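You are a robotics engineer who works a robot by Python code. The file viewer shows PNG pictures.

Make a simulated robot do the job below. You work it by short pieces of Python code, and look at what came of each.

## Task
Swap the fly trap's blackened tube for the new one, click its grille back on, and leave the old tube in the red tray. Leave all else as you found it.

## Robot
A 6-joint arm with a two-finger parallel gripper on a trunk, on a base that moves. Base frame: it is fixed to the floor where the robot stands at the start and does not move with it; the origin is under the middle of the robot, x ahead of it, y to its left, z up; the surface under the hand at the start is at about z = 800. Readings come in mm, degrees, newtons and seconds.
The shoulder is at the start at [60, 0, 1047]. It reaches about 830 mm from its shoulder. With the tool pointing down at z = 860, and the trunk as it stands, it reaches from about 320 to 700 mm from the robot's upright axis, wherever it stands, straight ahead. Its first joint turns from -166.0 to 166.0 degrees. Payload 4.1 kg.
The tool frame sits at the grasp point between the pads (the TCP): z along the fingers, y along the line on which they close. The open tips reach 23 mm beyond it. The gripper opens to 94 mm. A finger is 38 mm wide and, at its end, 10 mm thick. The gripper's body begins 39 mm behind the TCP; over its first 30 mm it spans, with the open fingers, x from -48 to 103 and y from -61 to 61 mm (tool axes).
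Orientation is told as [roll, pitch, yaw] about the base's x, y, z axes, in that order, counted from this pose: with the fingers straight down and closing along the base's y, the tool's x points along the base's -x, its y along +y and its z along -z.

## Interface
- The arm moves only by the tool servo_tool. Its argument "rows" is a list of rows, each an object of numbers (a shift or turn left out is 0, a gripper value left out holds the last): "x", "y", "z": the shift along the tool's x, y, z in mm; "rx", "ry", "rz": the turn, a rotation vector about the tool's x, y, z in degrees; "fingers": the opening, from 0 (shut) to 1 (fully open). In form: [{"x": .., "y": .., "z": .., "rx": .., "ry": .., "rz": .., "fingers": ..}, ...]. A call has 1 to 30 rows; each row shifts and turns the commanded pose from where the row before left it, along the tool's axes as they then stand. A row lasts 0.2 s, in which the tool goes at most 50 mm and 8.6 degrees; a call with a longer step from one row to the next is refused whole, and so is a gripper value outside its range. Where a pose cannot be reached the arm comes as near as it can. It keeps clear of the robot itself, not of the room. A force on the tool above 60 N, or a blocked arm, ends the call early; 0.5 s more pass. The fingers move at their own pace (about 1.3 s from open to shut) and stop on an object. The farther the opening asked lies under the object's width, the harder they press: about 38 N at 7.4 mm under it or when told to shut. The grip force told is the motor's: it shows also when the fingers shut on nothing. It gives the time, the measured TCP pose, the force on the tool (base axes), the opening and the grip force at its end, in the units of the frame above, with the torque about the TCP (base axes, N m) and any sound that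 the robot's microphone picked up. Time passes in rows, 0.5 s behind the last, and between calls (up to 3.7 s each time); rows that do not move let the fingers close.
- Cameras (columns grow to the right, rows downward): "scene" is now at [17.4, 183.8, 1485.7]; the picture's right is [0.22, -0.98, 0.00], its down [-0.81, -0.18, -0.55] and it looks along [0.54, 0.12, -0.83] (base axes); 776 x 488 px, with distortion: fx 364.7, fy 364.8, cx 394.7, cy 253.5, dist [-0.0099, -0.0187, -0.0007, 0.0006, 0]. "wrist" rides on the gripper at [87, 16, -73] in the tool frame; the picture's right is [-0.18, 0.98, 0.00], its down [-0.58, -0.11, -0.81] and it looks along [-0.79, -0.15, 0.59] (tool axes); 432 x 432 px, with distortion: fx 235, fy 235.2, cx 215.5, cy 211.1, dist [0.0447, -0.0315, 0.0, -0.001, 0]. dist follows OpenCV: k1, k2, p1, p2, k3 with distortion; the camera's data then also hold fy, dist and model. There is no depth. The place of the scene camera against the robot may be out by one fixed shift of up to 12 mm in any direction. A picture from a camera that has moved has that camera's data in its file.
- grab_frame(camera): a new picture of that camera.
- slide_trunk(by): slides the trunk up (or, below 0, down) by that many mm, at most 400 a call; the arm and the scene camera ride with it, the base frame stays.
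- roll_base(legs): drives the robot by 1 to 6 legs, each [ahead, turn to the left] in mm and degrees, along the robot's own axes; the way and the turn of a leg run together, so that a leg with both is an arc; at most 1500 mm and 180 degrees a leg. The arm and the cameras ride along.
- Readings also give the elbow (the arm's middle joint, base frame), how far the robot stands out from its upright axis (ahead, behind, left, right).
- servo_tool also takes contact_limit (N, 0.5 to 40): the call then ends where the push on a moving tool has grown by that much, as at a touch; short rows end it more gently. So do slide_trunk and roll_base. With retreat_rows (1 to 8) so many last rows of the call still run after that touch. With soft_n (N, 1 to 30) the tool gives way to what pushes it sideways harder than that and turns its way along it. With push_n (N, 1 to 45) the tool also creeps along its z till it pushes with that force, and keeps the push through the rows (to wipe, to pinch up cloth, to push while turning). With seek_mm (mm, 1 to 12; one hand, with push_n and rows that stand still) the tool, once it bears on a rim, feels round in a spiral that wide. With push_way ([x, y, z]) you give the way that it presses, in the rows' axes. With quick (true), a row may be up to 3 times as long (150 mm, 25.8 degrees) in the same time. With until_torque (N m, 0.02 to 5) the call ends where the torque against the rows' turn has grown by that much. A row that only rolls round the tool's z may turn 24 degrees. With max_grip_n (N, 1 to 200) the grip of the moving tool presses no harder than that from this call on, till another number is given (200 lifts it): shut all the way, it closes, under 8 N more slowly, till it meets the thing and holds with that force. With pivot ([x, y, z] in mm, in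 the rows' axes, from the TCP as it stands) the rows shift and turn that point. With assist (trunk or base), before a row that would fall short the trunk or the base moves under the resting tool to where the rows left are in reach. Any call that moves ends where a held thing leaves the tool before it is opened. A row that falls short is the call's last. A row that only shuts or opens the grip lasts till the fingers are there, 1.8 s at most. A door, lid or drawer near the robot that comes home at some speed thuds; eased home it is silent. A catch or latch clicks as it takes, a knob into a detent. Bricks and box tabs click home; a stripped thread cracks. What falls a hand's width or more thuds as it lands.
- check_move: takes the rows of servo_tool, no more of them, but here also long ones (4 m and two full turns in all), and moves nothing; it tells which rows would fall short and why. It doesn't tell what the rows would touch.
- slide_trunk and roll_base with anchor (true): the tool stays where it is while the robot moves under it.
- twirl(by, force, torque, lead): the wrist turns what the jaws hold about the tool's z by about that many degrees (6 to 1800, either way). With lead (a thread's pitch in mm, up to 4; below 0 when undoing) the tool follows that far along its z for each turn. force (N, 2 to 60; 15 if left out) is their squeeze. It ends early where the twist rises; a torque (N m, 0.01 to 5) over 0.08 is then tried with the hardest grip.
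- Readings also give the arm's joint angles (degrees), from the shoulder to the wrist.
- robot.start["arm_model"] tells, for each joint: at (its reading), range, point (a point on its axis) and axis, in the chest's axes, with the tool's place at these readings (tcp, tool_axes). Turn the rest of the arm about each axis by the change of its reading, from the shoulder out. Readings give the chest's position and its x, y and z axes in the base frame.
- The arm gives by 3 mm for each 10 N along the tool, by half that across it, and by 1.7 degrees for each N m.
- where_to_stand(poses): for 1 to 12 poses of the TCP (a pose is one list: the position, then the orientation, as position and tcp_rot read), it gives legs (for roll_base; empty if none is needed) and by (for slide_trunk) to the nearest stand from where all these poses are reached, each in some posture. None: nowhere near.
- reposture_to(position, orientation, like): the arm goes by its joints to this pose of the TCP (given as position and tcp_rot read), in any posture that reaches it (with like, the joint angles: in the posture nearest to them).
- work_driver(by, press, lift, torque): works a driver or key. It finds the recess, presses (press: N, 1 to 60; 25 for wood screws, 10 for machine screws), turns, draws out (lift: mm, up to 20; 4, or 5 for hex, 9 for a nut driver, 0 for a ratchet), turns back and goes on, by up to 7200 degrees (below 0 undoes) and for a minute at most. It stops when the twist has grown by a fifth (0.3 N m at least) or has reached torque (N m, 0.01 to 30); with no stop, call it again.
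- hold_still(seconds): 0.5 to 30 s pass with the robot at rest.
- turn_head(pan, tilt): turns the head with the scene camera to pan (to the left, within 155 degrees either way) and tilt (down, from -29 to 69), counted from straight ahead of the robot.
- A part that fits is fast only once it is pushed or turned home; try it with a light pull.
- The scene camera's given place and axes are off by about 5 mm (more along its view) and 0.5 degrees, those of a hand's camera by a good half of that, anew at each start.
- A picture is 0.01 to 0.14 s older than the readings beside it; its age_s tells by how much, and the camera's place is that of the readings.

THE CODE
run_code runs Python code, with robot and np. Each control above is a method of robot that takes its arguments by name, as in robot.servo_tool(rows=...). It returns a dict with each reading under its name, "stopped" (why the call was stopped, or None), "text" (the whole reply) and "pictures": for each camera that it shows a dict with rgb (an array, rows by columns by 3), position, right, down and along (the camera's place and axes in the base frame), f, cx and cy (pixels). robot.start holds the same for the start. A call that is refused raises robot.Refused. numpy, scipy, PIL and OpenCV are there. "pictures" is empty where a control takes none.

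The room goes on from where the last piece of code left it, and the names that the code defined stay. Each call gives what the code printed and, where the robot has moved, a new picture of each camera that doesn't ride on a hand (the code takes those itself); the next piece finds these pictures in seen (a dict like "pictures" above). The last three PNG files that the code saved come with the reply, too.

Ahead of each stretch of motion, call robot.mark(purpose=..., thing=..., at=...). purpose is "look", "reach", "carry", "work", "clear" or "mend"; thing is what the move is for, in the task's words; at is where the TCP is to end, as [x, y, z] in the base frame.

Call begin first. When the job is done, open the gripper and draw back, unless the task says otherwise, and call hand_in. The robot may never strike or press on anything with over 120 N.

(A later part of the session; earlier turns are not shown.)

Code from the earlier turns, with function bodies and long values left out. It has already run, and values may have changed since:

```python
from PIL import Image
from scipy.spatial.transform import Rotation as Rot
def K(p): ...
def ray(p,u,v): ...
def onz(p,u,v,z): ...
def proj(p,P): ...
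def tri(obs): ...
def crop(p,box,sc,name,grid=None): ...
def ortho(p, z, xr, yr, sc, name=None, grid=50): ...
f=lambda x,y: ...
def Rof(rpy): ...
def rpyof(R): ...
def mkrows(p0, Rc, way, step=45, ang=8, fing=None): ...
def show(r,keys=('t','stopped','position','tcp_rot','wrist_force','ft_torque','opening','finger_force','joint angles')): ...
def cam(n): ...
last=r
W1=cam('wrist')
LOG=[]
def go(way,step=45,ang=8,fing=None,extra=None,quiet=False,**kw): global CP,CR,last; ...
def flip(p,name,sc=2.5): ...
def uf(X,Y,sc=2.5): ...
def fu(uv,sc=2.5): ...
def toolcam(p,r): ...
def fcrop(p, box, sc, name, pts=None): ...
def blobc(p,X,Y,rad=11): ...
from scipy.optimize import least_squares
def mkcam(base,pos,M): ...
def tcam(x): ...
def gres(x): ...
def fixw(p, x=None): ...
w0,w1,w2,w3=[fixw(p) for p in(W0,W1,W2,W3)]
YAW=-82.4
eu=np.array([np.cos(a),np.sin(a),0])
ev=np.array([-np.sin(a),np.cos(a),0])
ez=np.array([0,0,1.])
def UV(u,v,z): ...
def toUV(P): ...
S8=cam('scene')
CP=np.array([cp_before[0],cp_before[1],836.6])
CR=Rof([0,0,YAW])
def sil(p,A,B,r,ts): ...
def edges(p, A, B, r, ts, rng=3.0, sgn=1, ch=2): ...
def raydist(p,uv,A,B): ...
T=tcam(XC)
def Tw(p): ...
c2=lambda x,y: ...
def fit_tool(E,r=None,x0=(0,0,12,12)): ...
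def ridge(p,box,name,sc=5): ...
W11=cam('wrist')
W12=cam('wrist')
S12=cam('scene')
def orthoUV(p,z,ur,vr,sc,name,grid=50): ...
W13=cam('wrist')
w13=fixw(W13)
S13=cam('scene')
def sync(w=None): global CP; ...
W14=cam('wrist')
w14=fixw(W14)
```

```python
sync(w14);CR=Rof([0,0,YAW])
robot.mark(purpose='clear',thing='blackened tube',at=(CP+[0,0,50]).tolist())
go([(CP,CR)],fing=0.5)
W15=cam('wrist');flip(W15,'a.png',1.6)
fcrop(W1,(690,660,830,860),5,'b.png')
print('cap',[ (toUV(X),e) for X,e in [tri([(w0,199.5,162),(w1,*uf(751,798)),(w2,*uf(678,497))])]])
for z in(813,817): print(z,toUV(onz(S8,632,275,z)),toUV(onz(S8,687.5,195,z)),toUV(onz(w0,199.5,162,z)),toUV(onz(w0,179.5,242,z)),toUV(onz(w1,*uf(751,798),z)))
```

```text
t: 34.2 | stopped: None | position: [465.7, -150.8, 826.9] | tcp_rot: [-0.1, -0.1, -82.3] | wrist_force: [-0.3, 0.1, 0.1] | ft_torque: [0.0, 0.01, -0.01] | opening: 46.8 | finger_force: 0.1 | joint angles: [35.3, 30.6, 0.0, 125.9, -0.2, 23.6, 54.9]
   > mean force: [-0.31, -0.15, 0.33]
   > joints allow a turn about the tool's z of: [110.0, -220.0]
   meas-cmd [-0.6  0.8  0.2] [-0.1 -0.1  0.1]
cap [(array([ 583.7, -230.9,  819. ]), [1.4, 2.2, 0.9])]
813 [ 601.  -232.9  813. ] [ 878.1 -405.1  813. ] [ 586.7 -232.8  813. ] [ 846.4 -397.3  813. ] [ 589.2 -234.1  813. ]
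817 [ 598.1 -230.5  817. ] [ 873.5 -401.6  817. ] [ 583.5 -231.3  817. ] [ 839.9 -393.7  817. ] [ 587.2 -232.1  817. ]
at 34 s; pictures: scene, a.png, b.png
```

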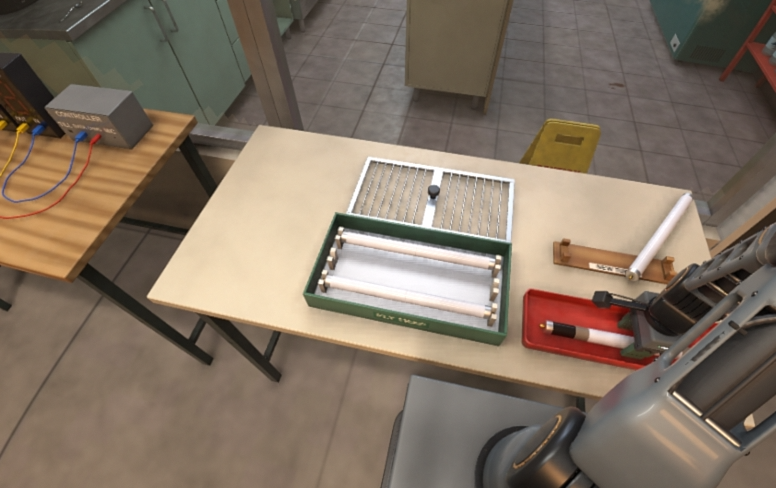

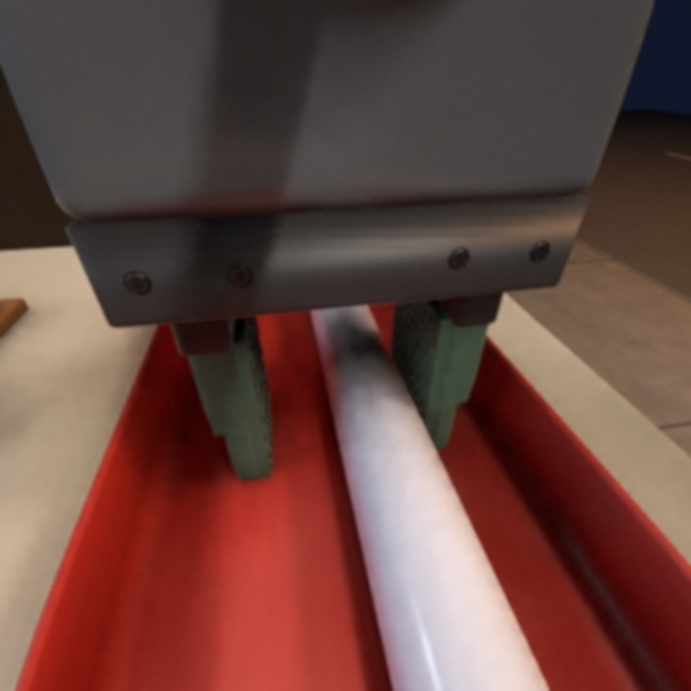

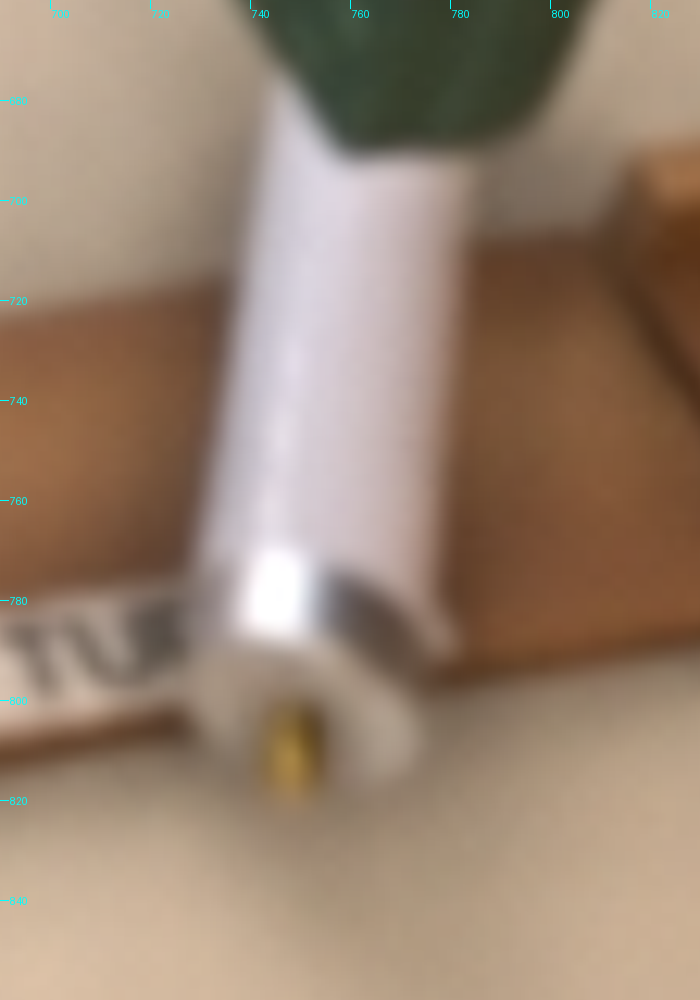

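```python
sync()
go([(CP+[0,0,52],CR)],step=26,quiet=True)
hd=np.radians(-31.8);dn=np.cos(hd)*eu+np.sin(hd)*ev
N0=UV(584.5,-231,818)
robot.mark(purpose='reach',thing='new tube',at=(N0+dn*150+[0,0,9]).tolist())
go([(N0+dn*5+[0,0,92],[0,0,-24.2])],step=35)
W16=cam('wrist');w16=fixw(W16);S16=cam('scene');print(toUV(w16['tcp']),toUV(last['position']))
fcrop(W16,(200,440,900,1080),2.0,'a.png')
```

```text
t: 38.5 | stopped: None | position: [614.2, -153.7, 910.1] | tcp_rot: [0.2, 0.0, -24.2] | wrist_force: [0.1, 0.1, 1.0] | ft_torque: [0.0, 0.04, 0.01] | opening: 46.8 | finger_force: 0.2 | joint angles: [27.6, 36.6, 0.0, 93.9, 0.3, 49.5, 4.1]
   > joints allow a turn about the tool's z of: [160.0, -170.0]
   meas-cmd [-0.3  0.   0.1] [0.2 0.  0. ]
[ 590.2 -233.5  909.7] [ 588.5 -233.6  910.1]
at 39 s; pictures: scene, a.png
```

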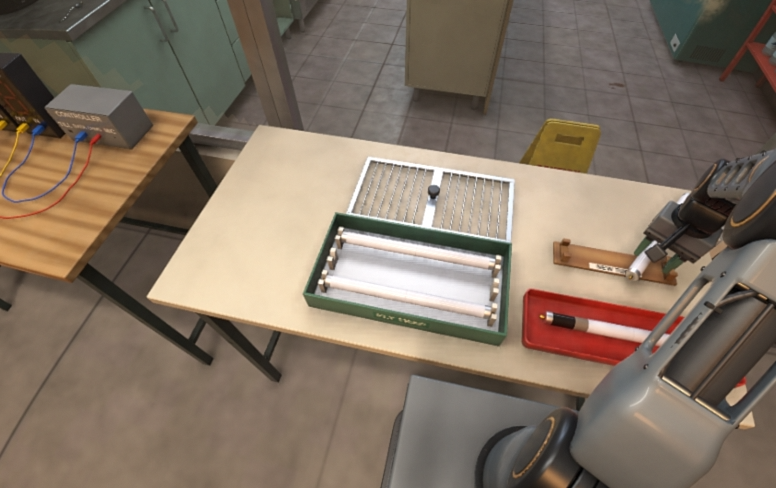

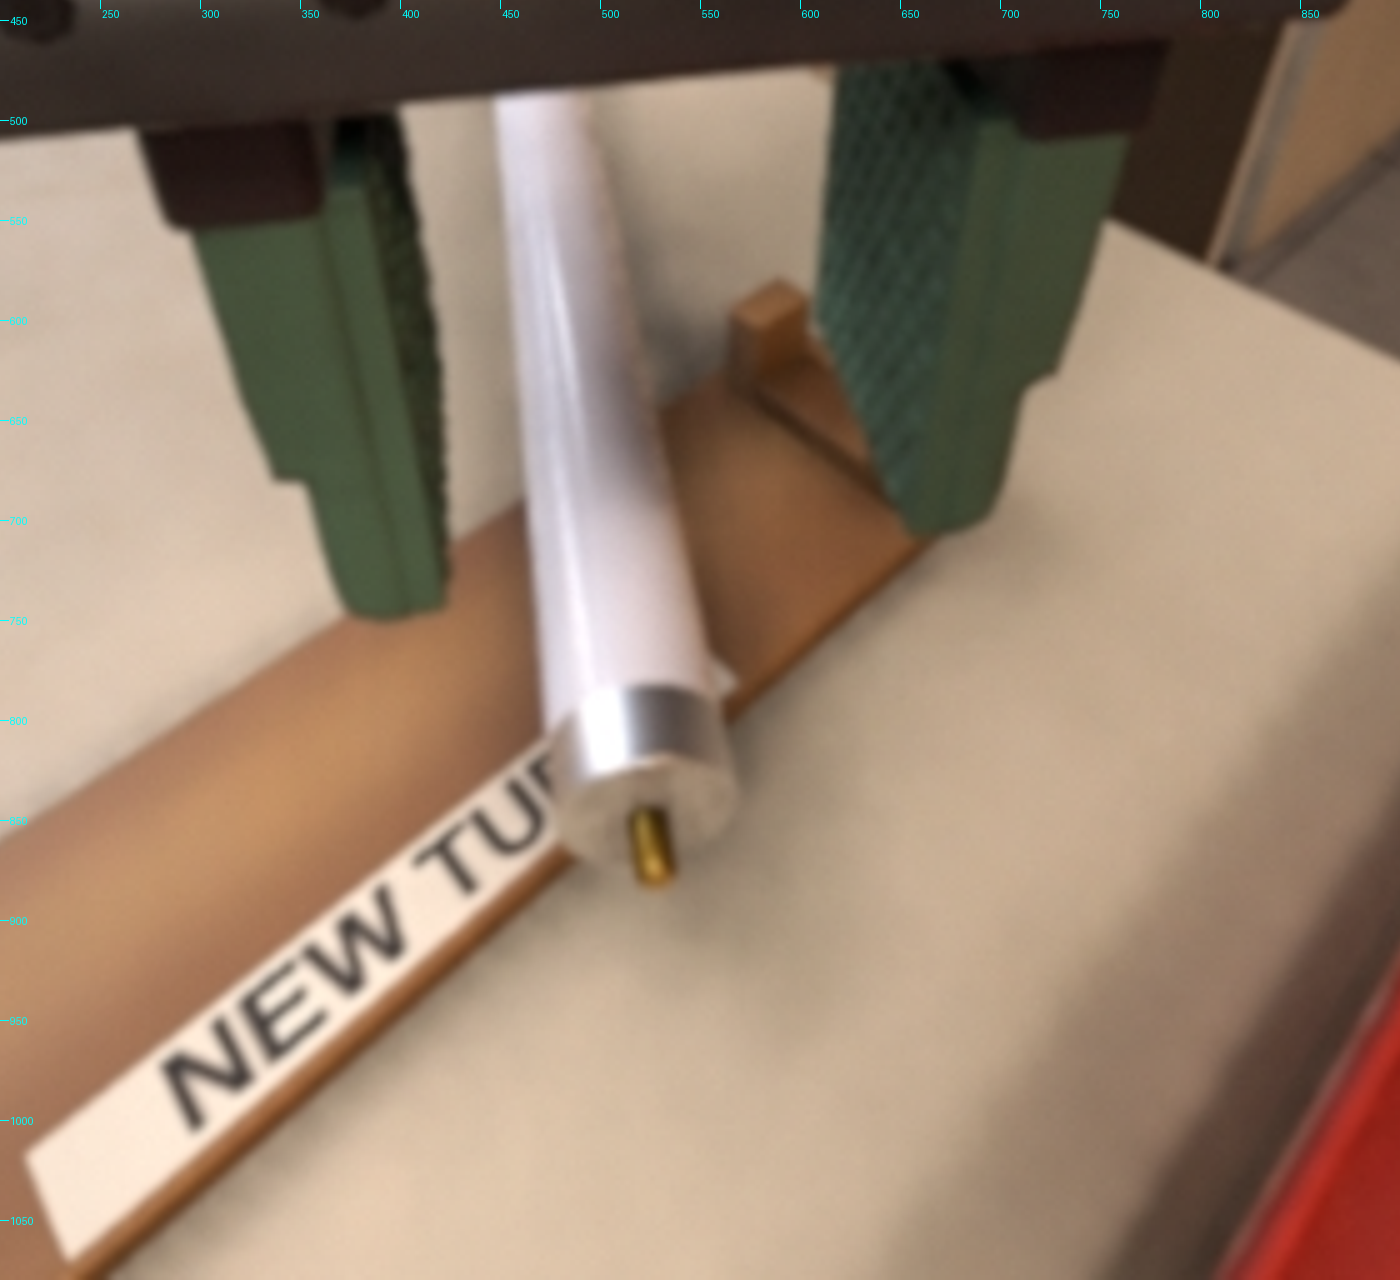

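```python
E16=np.array([c2(*q) for q in((495,110),(510,300),(527,500),(545,710),(590,110),(665,440),(688,545),(712,660))])
X,e=tri([(w0,200.3,162),(w1,*uf(749.5,804)),(w2,*uf(678,497)),(w16,*c2(648,820))]);print('cap centre',toUV(X),e)
for zn in (816,817,818,819,820):
    N=onz(w16,*c2(648,820),zn);tip=onz(w16,*c2(656,872),zn)
    def fn(x):
        d=np.cos(x[0])*eu+np.sin(x[0])*ev;n=np.cross(ez,d)
        return N+n*x[1],N+n*x[1]+d*330+ez*(813-zn)
    ft=least_squares(lambda x:raydist(w16,E16,*fn(x))-x[2],[hd,0,13]);print(zn,toUV(N),round(np.linalg.norm(tip-N),1),np.degrees(ft.x[0]).round(2),ft.x[1:].round(2),np.std(ft.fun).round(2))
# old tube: half length from the scene picture, and the seam in the hand
print('old in hand seam',[onz({**T},*c2(640,268),z) for z in(-2,-1,0)])
ridge(W16,(420,480,620,680),'a.png',4)
ridge(W12,(420,480,660,720),'b.png',4)
```

```text
cap centre [ 582.5 -227.5  820.6] [1.8, 0.5, 0.8, 2.8]
816 [ 586.5 -227.2  816. ] 7.2 -32.94 [-0.38 13.43] 0.23
817 [ 586.1 -226.9  817. ] 7.1 -32.95 [-0.37 13.37] 0.22
818 [ 585.7 -226.6  818. ] 7.1 -32.96 [-0.37 13.32] 0.2
819 [ 585.3 -226.3  819. ] 7.0 -32.97 [-0.36 13.26] 0.19
820 [ 585.  -225.9  820. ] 7.0 -32.98 [-0.36 13.2 ] 0.18
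old in hand seam [array([ 0.20990543,  1.89559211, -2.        ]), array([-1.02381842,  1.70426594, -1.        ]), array([-2.25754228,  1.51293977,  0.        ])]
at 39 s; pictures: a.png, b.png
```

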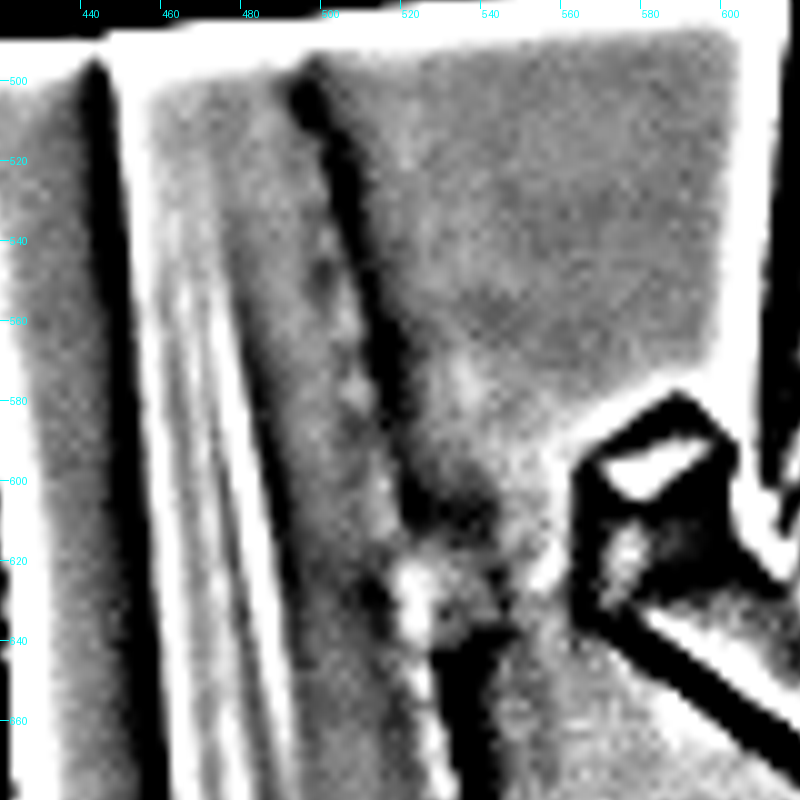

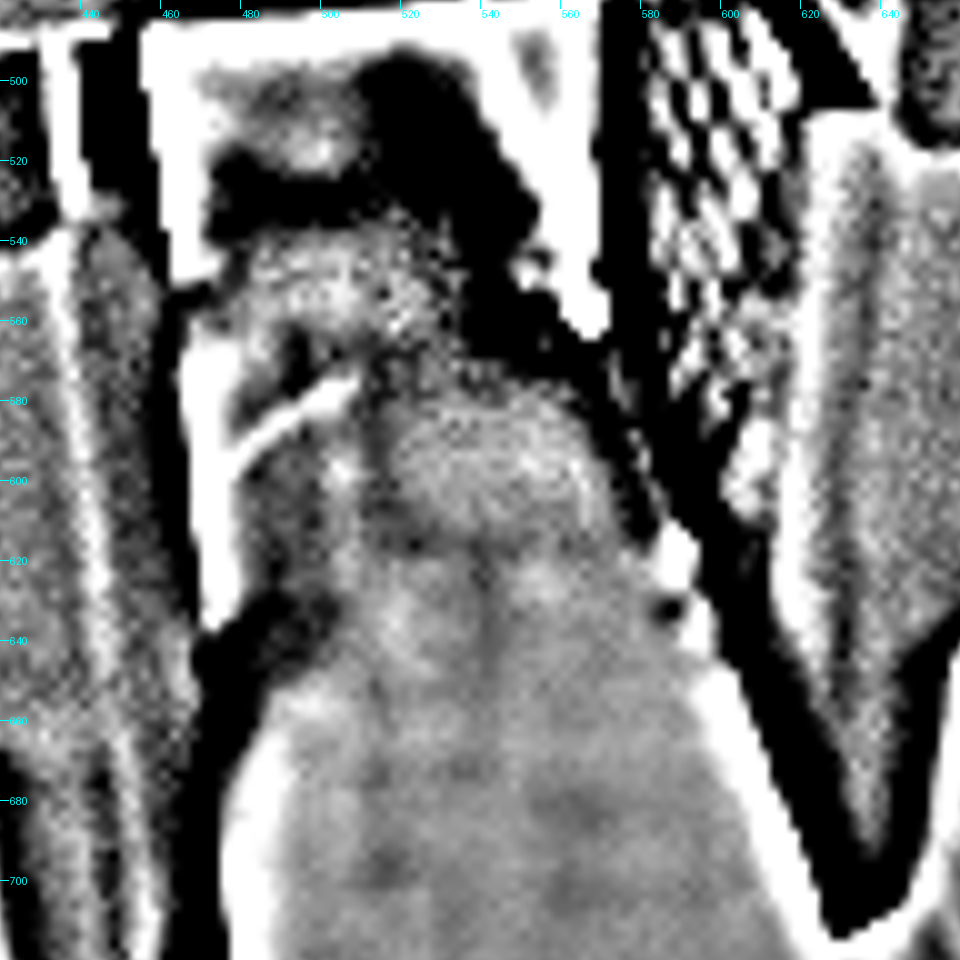

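```python
def tool_edges(Wp,x0=(1,1,11,11),ts=np.linspace(0.17,0.38,14),ch=2):
    p=Tw(Wp);A=np.array([100,x0[0],x0[2]]);B=np.array([-100,x0[1],x0[3]])
    return edges(p,A,B,13,ts,rng=4,ch=ch)
for nm,Wp in(('13',W13),('14',W14)):
    E=tool_edges(Wp);print(nm,len(E),fit_tool(E,13))
E13=tool_edges(W13)
fcrop(W13,(200,440,900,1080),1.5,'a.png',fu(E13[:,:2]))
hd=np.radians(-32.5);dn=np.cos(hd)*eu+np.sin(hd)*ev
N1=UV(585,-227.5,818)
Pg=N1+dn*150;print(toUV(Pg),np.linalg.norm((Pg-[148.3,14.4,0])[:2]))
sync(w16)
go([(Pg*[1,1,0]+[0,0,880]-dn*15,[0,0,-24.9]),(Pg*[1,1,0]+[0,0,866],[0,0,-24.9])],step=30)
W17=cam('wrist');w17=fixw(W17);S17=cam('scene');print(toUV(w17['tcp']),toUV(last['position']))
fcrop(W17,(200,440,900,1080),2.0,'b.png')
ridge(W17,(420,560,660,860),'c.png',3.5)
```

```text
13 28 (array([ 1.29, -0.16, 11.02,  8.74]), np.float64(0.02))
14 28 (array([ 1.36, -0.32, 10.77,  9.35]), np.float64(0.02))
[ 711.5 -308.1  818. ] 638.895198105807
t: 40.2 | stopped: None | position: [744.6, -211.7, 866.0] | tcp_rot: [0.0, -0.1, -24.8] | wrist_force: [-1.3, 0.1, 0.4] | ft_torque: [0.0, -0.02, -0.02] | opening: 46.8 | finger_force: 0.0 | joint angles: [28.4, 71.0, 0.0, 37.5, -0.2, 71.4, 4.1]
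   > joints allow a turn about the tool's z of: [160.0, -170.0]
   meas-cmd [-1.4 -0.4  0. ] [ 0.  -0.1  0.1]
[ 710.4 -308.4  866.3] [ 710.1 -308.3  866. ]
at 40 s; pictures: scene, a.png, b.png, c.png
```

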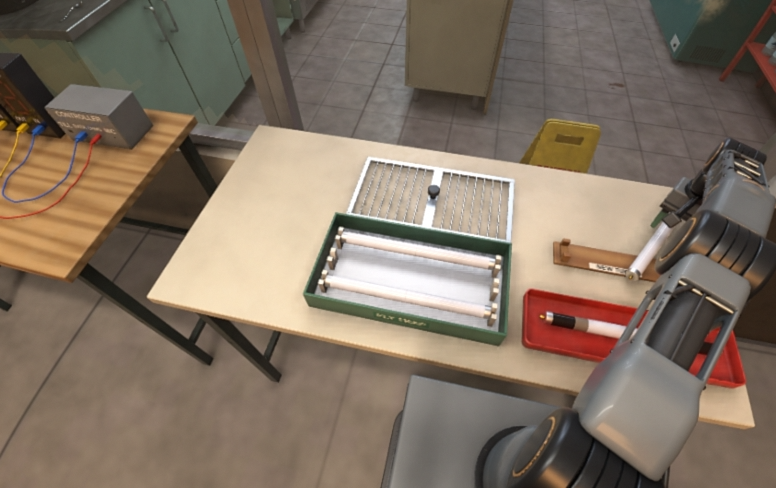

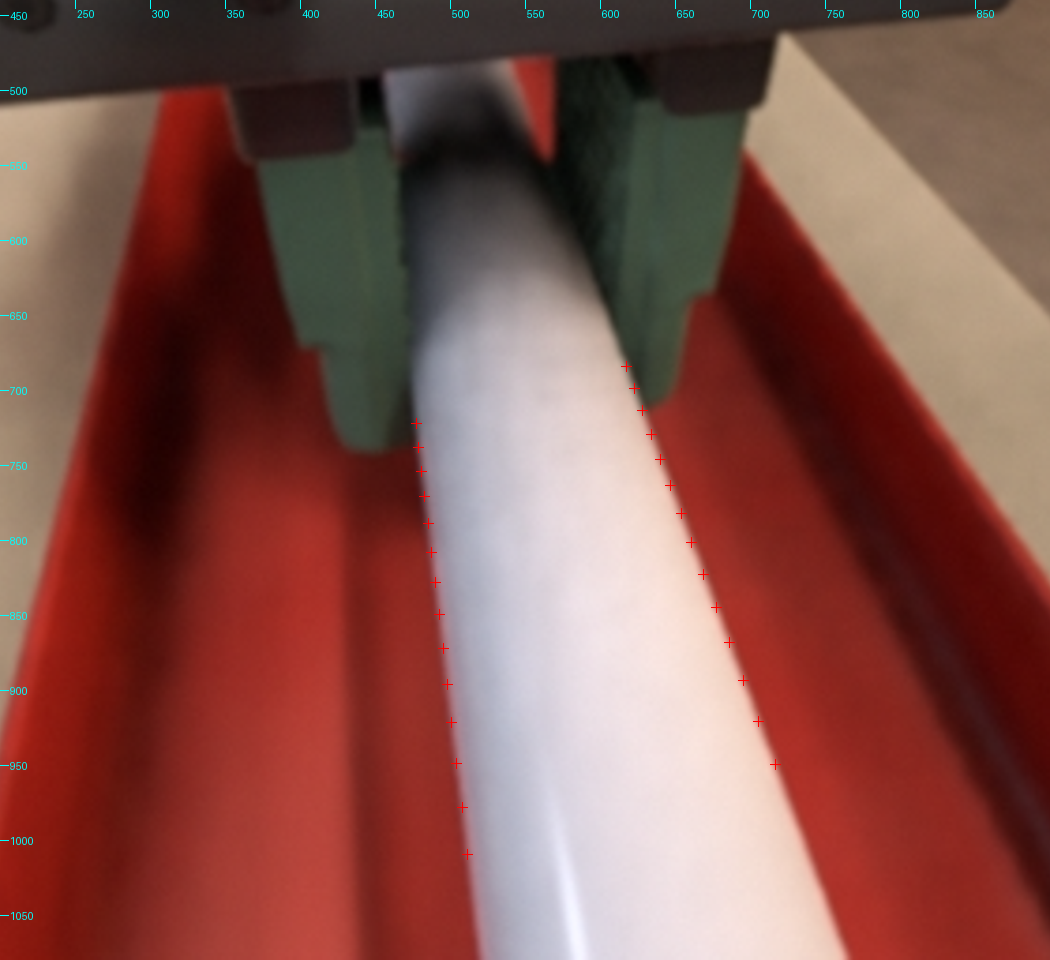

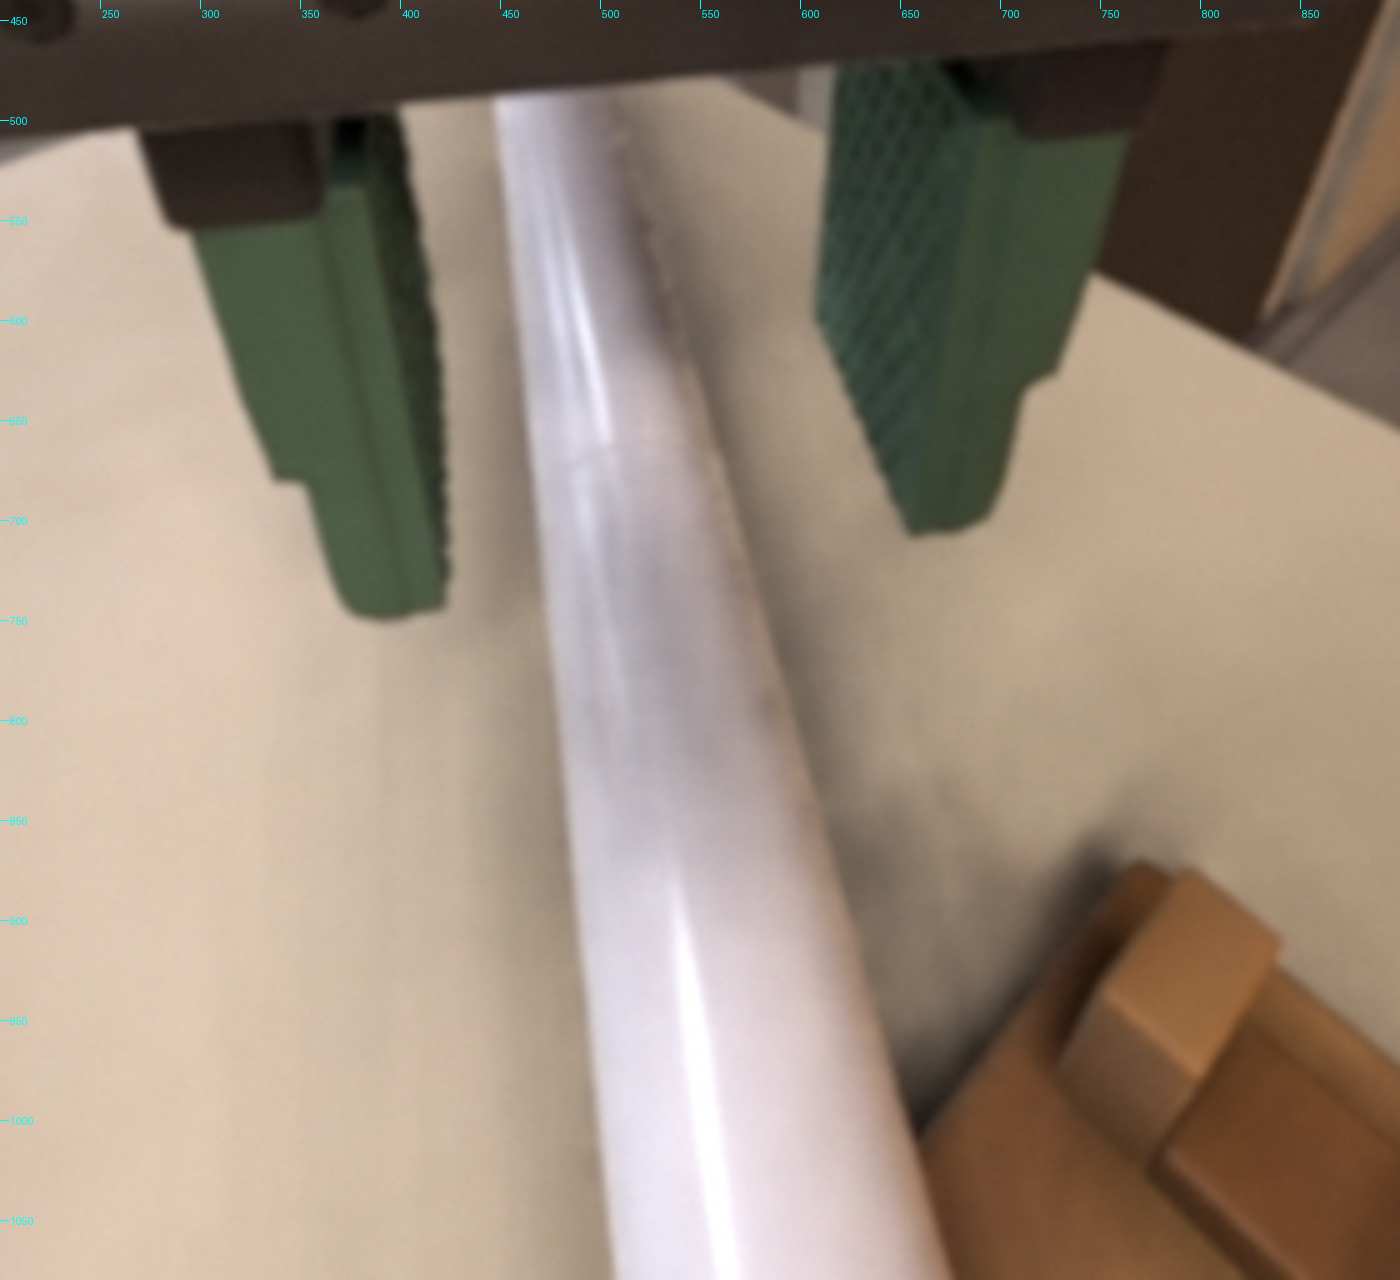

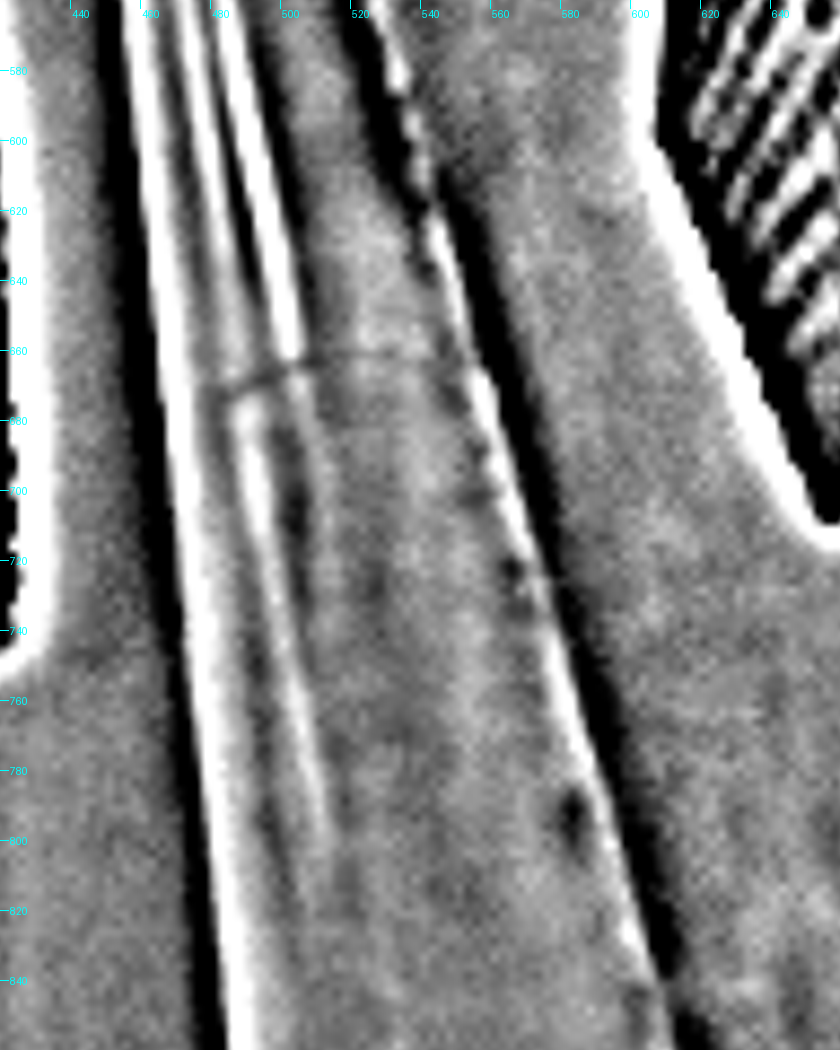

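```python
E17=np.array([c2(*q) for q in((495,110),(511,300),(531,480),(552,700),(583,1000),(612,1270),(620,110),(697,370),(748,560),(795,720),(880,1010),(955,1270))])
x17,s=fit_tool(E17,13,(0,0,50,50));print(x17,s)
x16,s=fit_tool(E16,13,(0,0,92,92));print(x16,s)
def seamfit(pts,ax,r=13):
    # ax: (y+,y-,z+,z-) ; returns tool x of the ring
    A=np.array([100,ax[0],ax[2]]);B=np.array([-100,ax[1],ax[3]]);d=(B-A)/np.linalg.norm(B-A);out=[]
    for q in pts:
        o,e=ray(T,*uf(*q));w=o-A;e2=e-d*(e@d);w2_=w-d*(w@d)
        t=np.roots([e2@e2,2*e2@w2_,w2_@w2_-r*r]).real.min();out.append((o+e*t)[0])
    return np.round(out,1)
print('new seam',seamfit([(487,671),(497,667),(510,662.5),(524,661)],x17))
print('old seam',seamfit([(481,592),(490,584),(505,576)],(1.29,-0.16,11.02,8.74)))
print('old seam free',seamfit([(500,829),(520,820),(538,816)],(2,1,103.5,102)))
```

```text
[ 3.14  0.28 43.25 52.22] 0.17
[ 5.48  0.87 81.2  89.89] 0.12
new seam [-11.4 -11.  -11.1 -11. ]
old seam [0.9 0.7 0.7]
old seam free [-0.1 -0.4 -0.8]
at 40 s; pictures: none, as the robot has not moved
```

```python
sync(w17)
Rn=Rof([0,0,-25.2])
sg=[s for s in(1,-1) if (Rn@Rot.from_euler('y',s*1.3,degrees=True).as_matrix())[2,0]>0][0]
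Rn=Rn@Rot.from_euler('y',sg*1.3,degrees=True).as_matrix();print(rpyof(Rn))
Pt=CP+Rn[:,1]*1.1;Pt[2]=828
print(robot.check_move(rows=mkrows(CP,CR,[(Pt,Rn)],step=13))['text'])
go([(Pt,Rn)],step=13)
W18=cam('wrist');w18=fixw(W18);print(toUV(w18['tcp']),toUV(last['position']))
fcrop(W18,(200,440,900,1080),2.0,'a.png')
```

```text
[  0.    1.3 -25.2]
every row is in reach
t: 41.2 | stopped: None | position: [746.2, -212.3, 828.6] | tcp_rot: [-0.3, 1.3, -25.3] | wrist_force: [-0.3, 0.5, 0.2] | ft_torque: [-0.03, -0.01, -0.01] | opening: 46.8 | finger_force: 0.0 | joint angles: [28.2, 77.2, 0.0, 32.1, -0.2, 72.0, 4.8]
   > joints allow a turn about the tool's z of: [160.0, -170.0]
   meas-cmd [ 1.  -1.6  0.6] [-0.3 -0.  -0.1]
[ 713.4 -308.3  828.3] [ 711.6 -309.1  828.6]
at 41 s; pictures: scene, a.png
```

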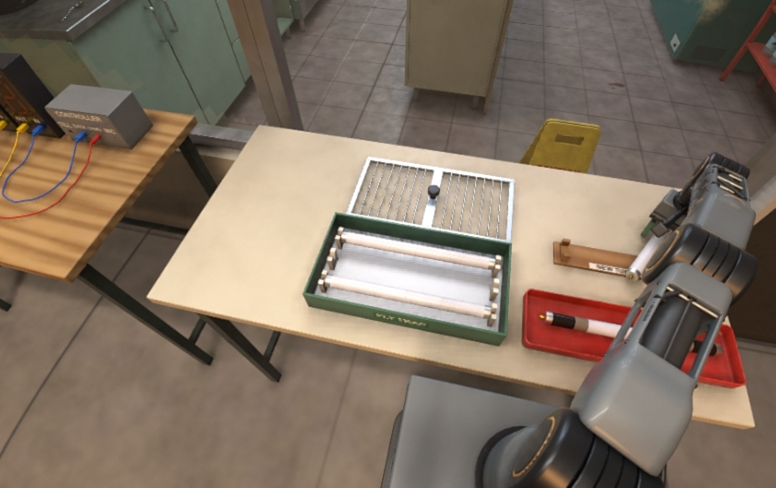

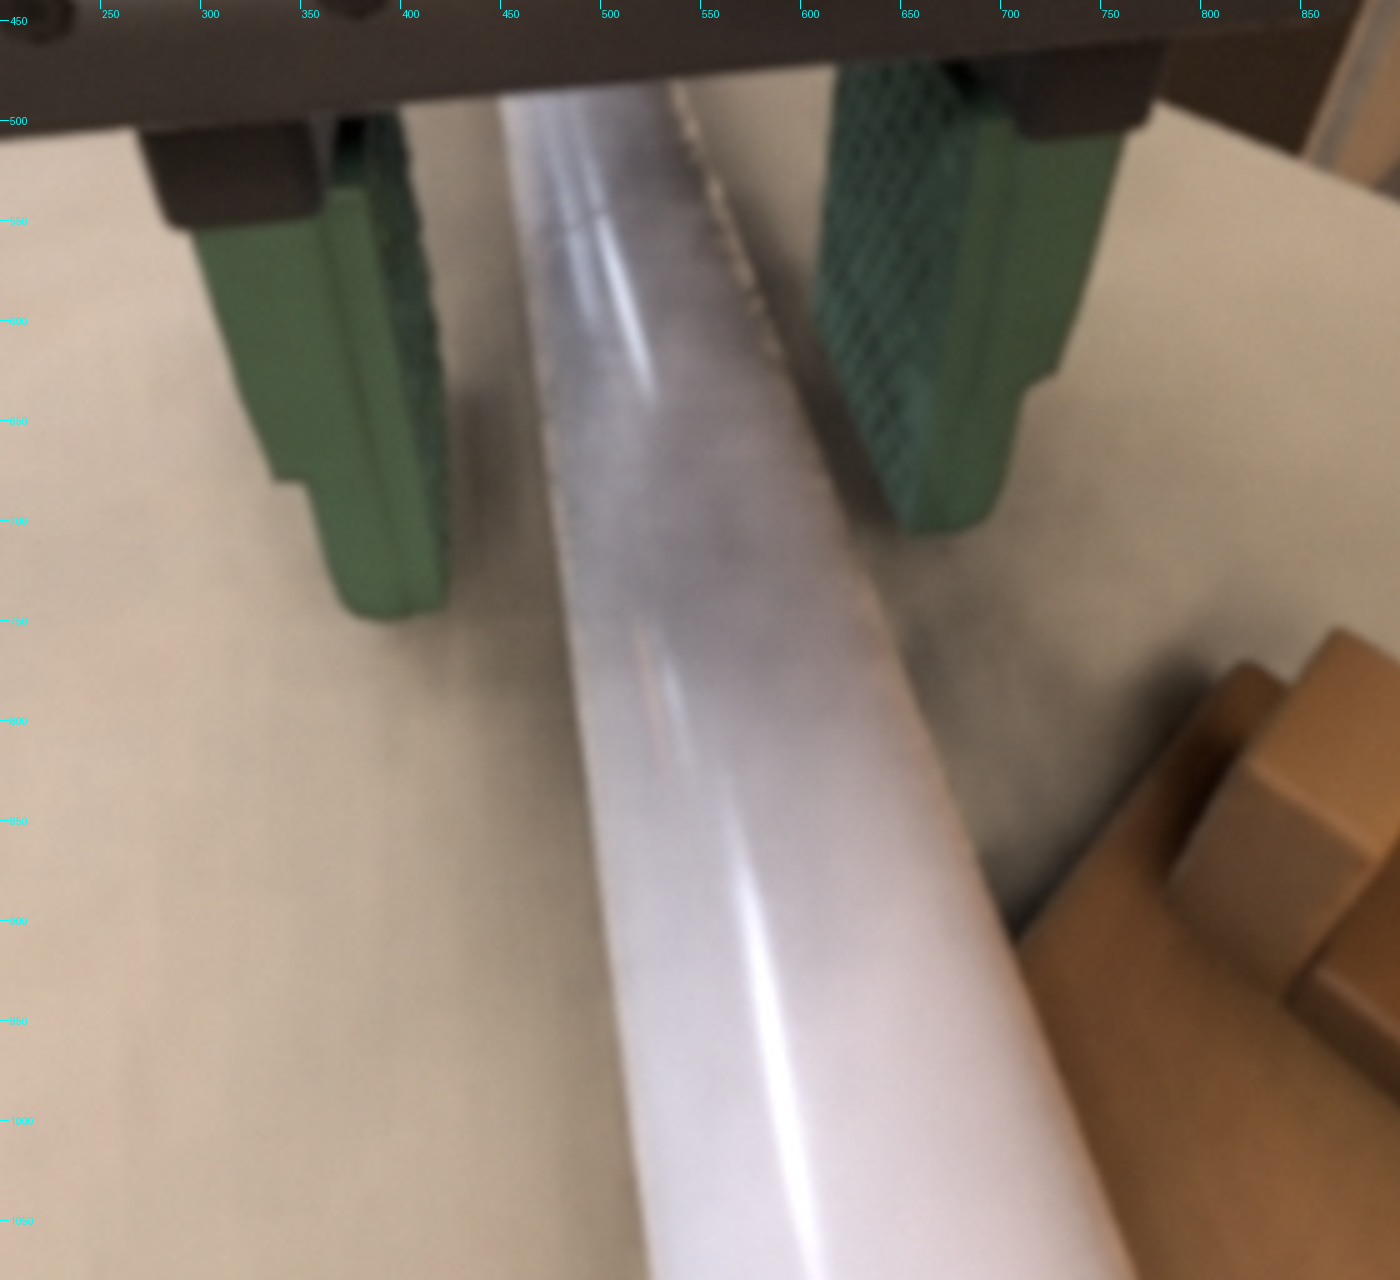

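```python
go([(CP,CR)],fing=0.0,extra=[dict(fingers=0.0)]*5,max_grip_n=22)
W19=cam('wrist')
assert 22<last['opening']<28
sync()
robot.mark(purpose='carry',thing='new tube',at=UV(482,240,846).tolist())
go([(CP+[0,0,20]-dn*2,CR),(CP+[0,0,55]-dn*12,CR),(CP+[0,0,80]-dn*50+ev*15,[0,1,-29]),(UV(497,205,915),[0,0,-79]),(UV(483,240,900),[0,0,YAW])],step=34)
W20=cam('wrist');w20=fixw(W20);S20=cam('scene');print(toUV(w20['tcp']),toUV(last['position']))
E20=tool_edges(W20);print(fit_tool(E20,13))
fcrop(W20,(200,440,900,1080),2.0,'a.png',fu(E20[:,:2]))
crop(S20,(300,210,520,330),6.5,'b.png',10)
ridge(W20,(420,480,660,720),'c.png',4)
```

```text
t: 43.5 | stopped: None | position: [747.0, -212.1, 829.2] | tcp_rot: [-0.1, 1.4, -25.2] | wrist_force: [0.0, -0.5, 1.2] | ft_torque: [0.06, 0.04, 0.0] | opening: 24.8 | finger_force: 22.3 | joint angles: [28.4, 77.9, 0.0, 30.6, 0.1, 72.9, 4.5]
   > mean force: [-0.05, 0.03, 0.16]
   > joints allow a turn about the tool's z of: [160.0, -170.0]
   meas-cmd [ 1.8 -1.4  1.2] [-0.1  0.1  0. ]
t: 49.0 | stopped: None | position: [444.4, 302.1, 898.5] | tcp_rot: [0.1, -0.2, -82.2] | wrist_force: [-0.3, 0.0, -1.0] | ft_torque: [0.0, -0.01, 0.01] | opening: 24.8 | finger_force: 22.5 | joint angles: [-36.6, 26.2, 0.0, 114.3, -0.1, 39.6, 126.4]
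   > joints allow a turn about the tool's z of: [40.0, -300.0]
   meas-cmd [-2.6  0.3 -1.5] [ 0.1 -0.2  0.2]
[480.7 240.2 899.4] [480.5 240.7 898.5]
(array([ 1.04, -0.07, 12.6 , 10.91]), np.float64(0.04))
at 49 s; pictures: scene, a.png, b.png, c.png
```

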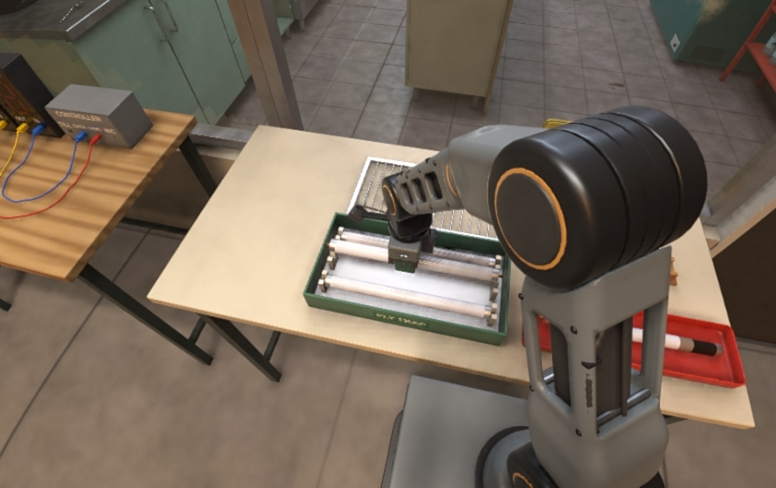

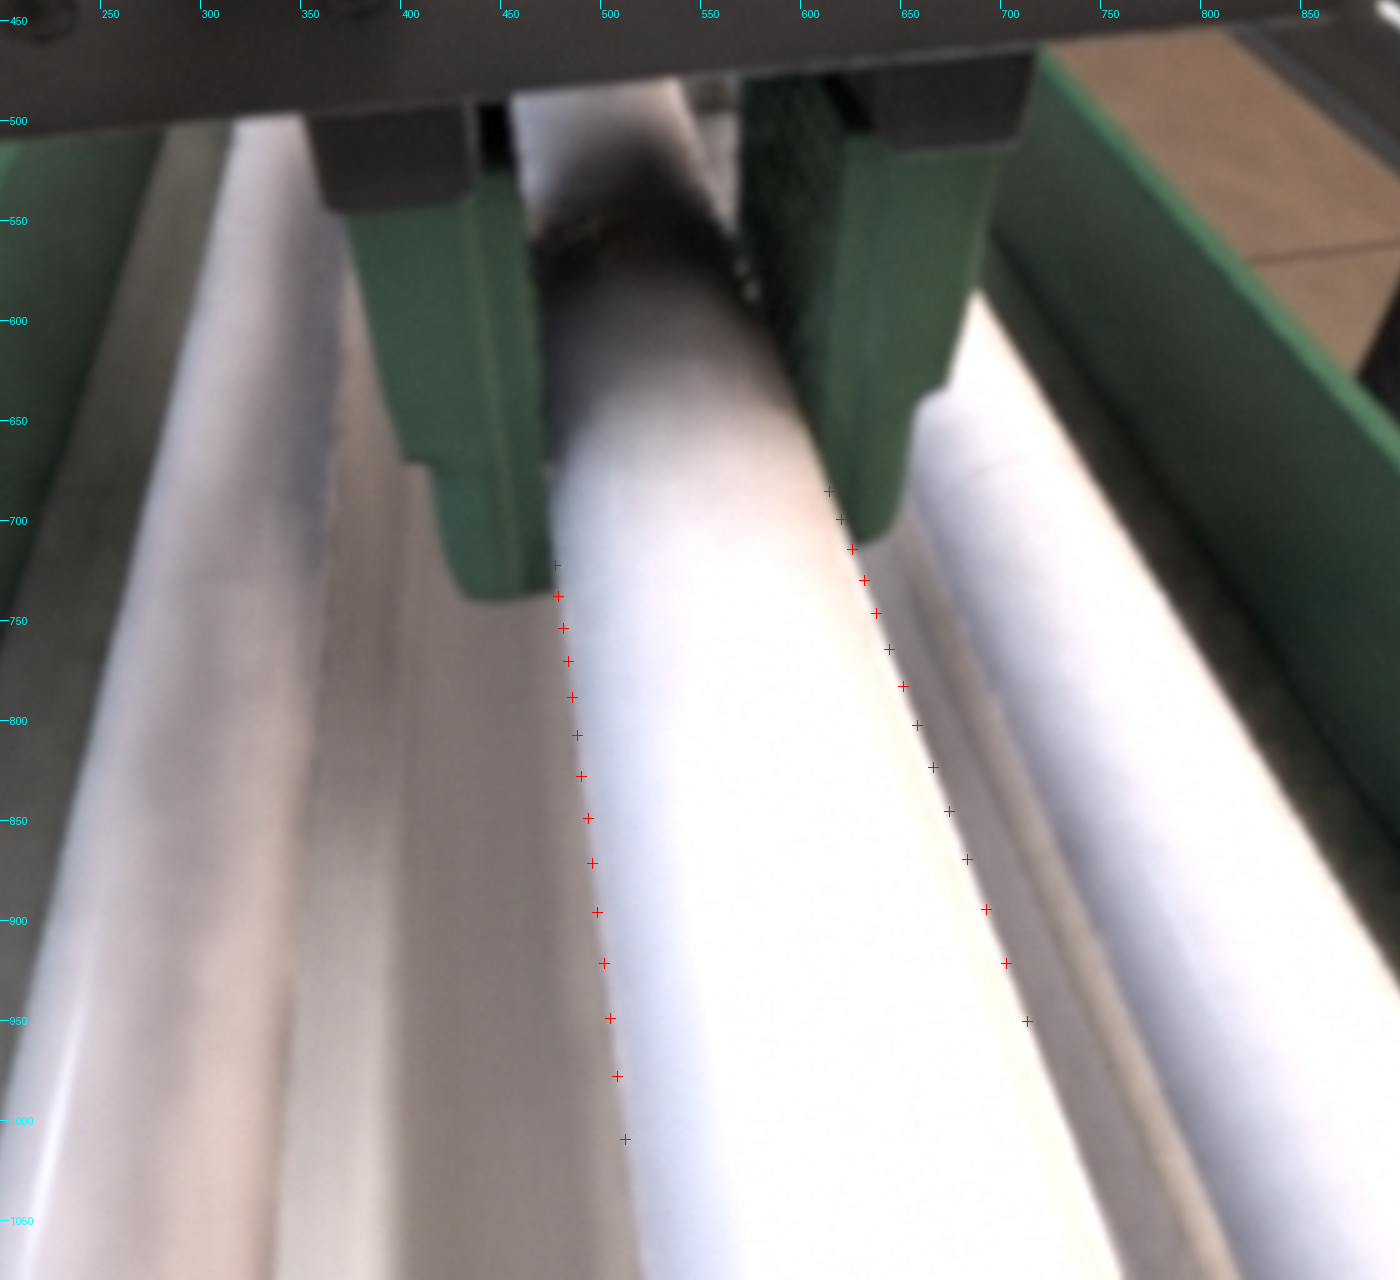

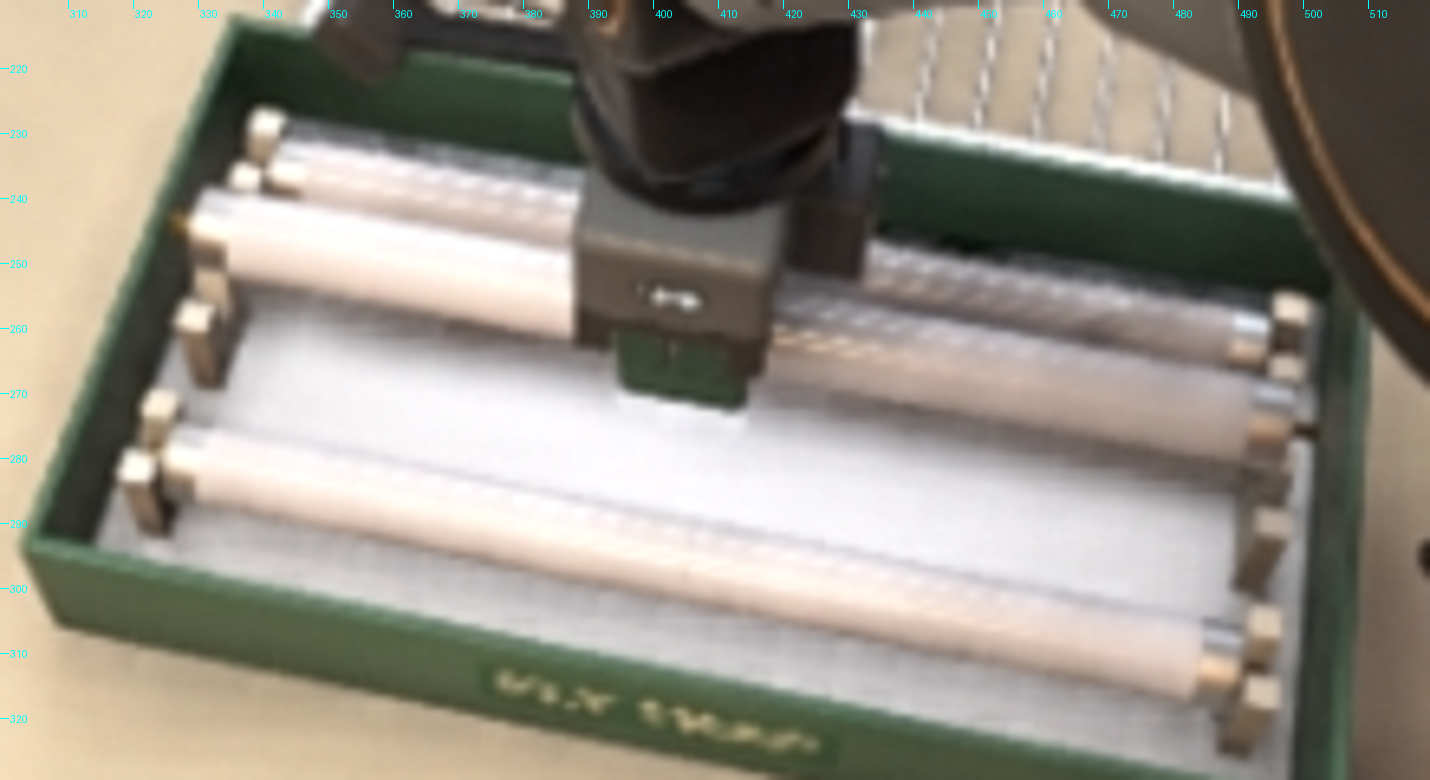

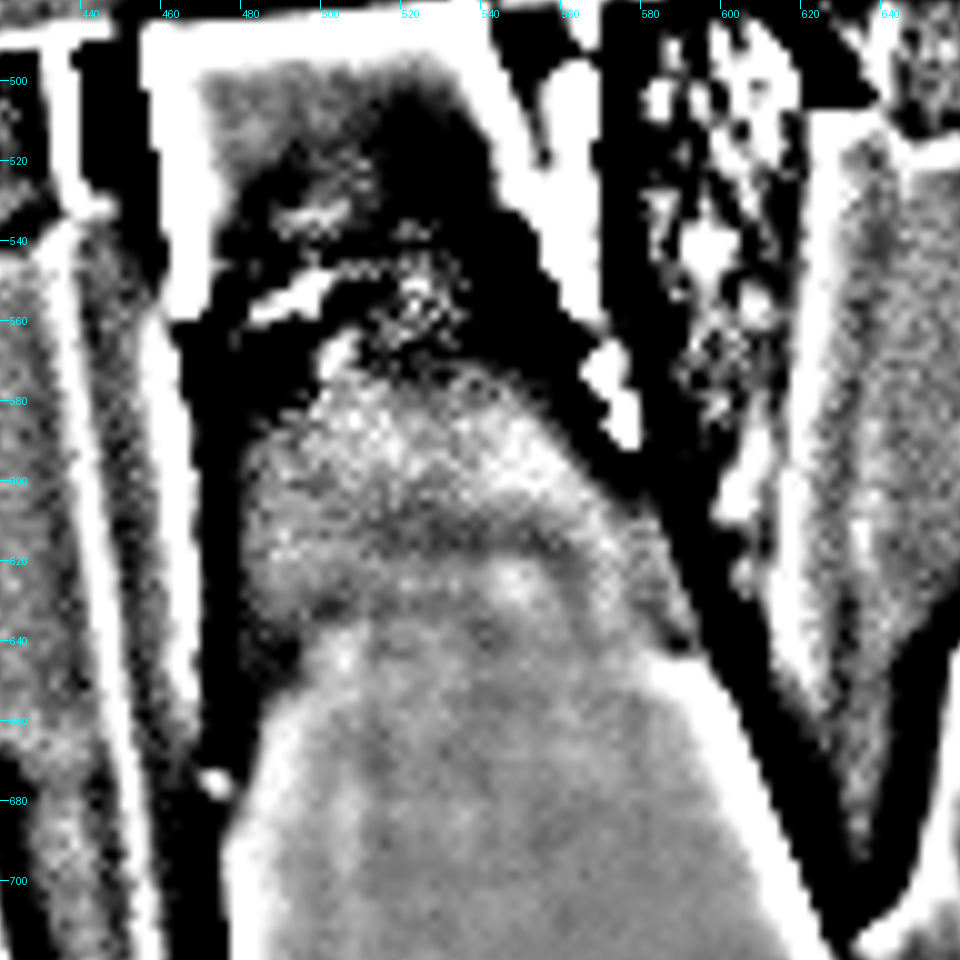

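```python
sx=seamfit([(486,559),(498,553),(512,547)],(1.04,-0.07,12.6,10.91));print(sx)
E12=tool_edges(W12);x12,_=fit_tool(E12,13);print('old at 12',x12,seamfit([(481,592),(490,584),(505,576)],x12))
E11=tool_edges(W11);print('old at 11',fit_tool(E11,13))
off=0.8-sx.mean();print('offset',off)
sync(w20)
go([(UV(482.3,228.3+off,875),[0,0,YAW])],step=12)
W21=cam('wrist');w21=fixw(W21);S21=cam('scene');print(toUV(w21['tcp']),toUV(last['position']))
def pair(ps,box,sc,name):
    ims=[]
    for p in ps: crop(p,box,sc,'_t.jpg',5);ims.append(Image.open('_t.jpg').copy())
    o=Image.new('RGB',(sum(i.width for i in ims),ims[0].height));x=0
    for i in ims:o.paste(i,(x,0));x+=i.width
    o.save(name)
pair([S12,S21,S13],(320,232,350,275),17,'a.png')
pair([S12,S21,S13],(478,260,508,303),17,'b.png')
```

```text
[ -9.8  -9.6 -10.2]
old at 12 [ 1.25 -0.3  14.6   3.21] [1.8 1.7 1.7]
old at 11 (array([  0.92,   0.39,  25.78, -17.55]), np.float64(0.24))
offset 10.666666666666666
t: 50.1 | stopped: None | position: [447.1, 300.4, 872.8] | tcp_rot: [0.1, -0.2, -82.2] | wrist_force: [-0.4, 0.0, -0.2] | ft_torque: [0.03, 0.03, -0.01] | opening: 24.8 | finger_force: 22.2 | joint angles: [-36.1, 29.8, 0.0, 114.1, -0.2, 36.2, 126.0]
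   > joints allow a turn about the tool's z of: [40.0, -300.0]
   meas-cmd [ 0.6 -0.3 -2.2] [ 0.1 -0.2  0.2]
[483.9 238.6 872.6] [482.9 238.6 872.8]
at 50 s; pictures: scene, a.png, b.png
```

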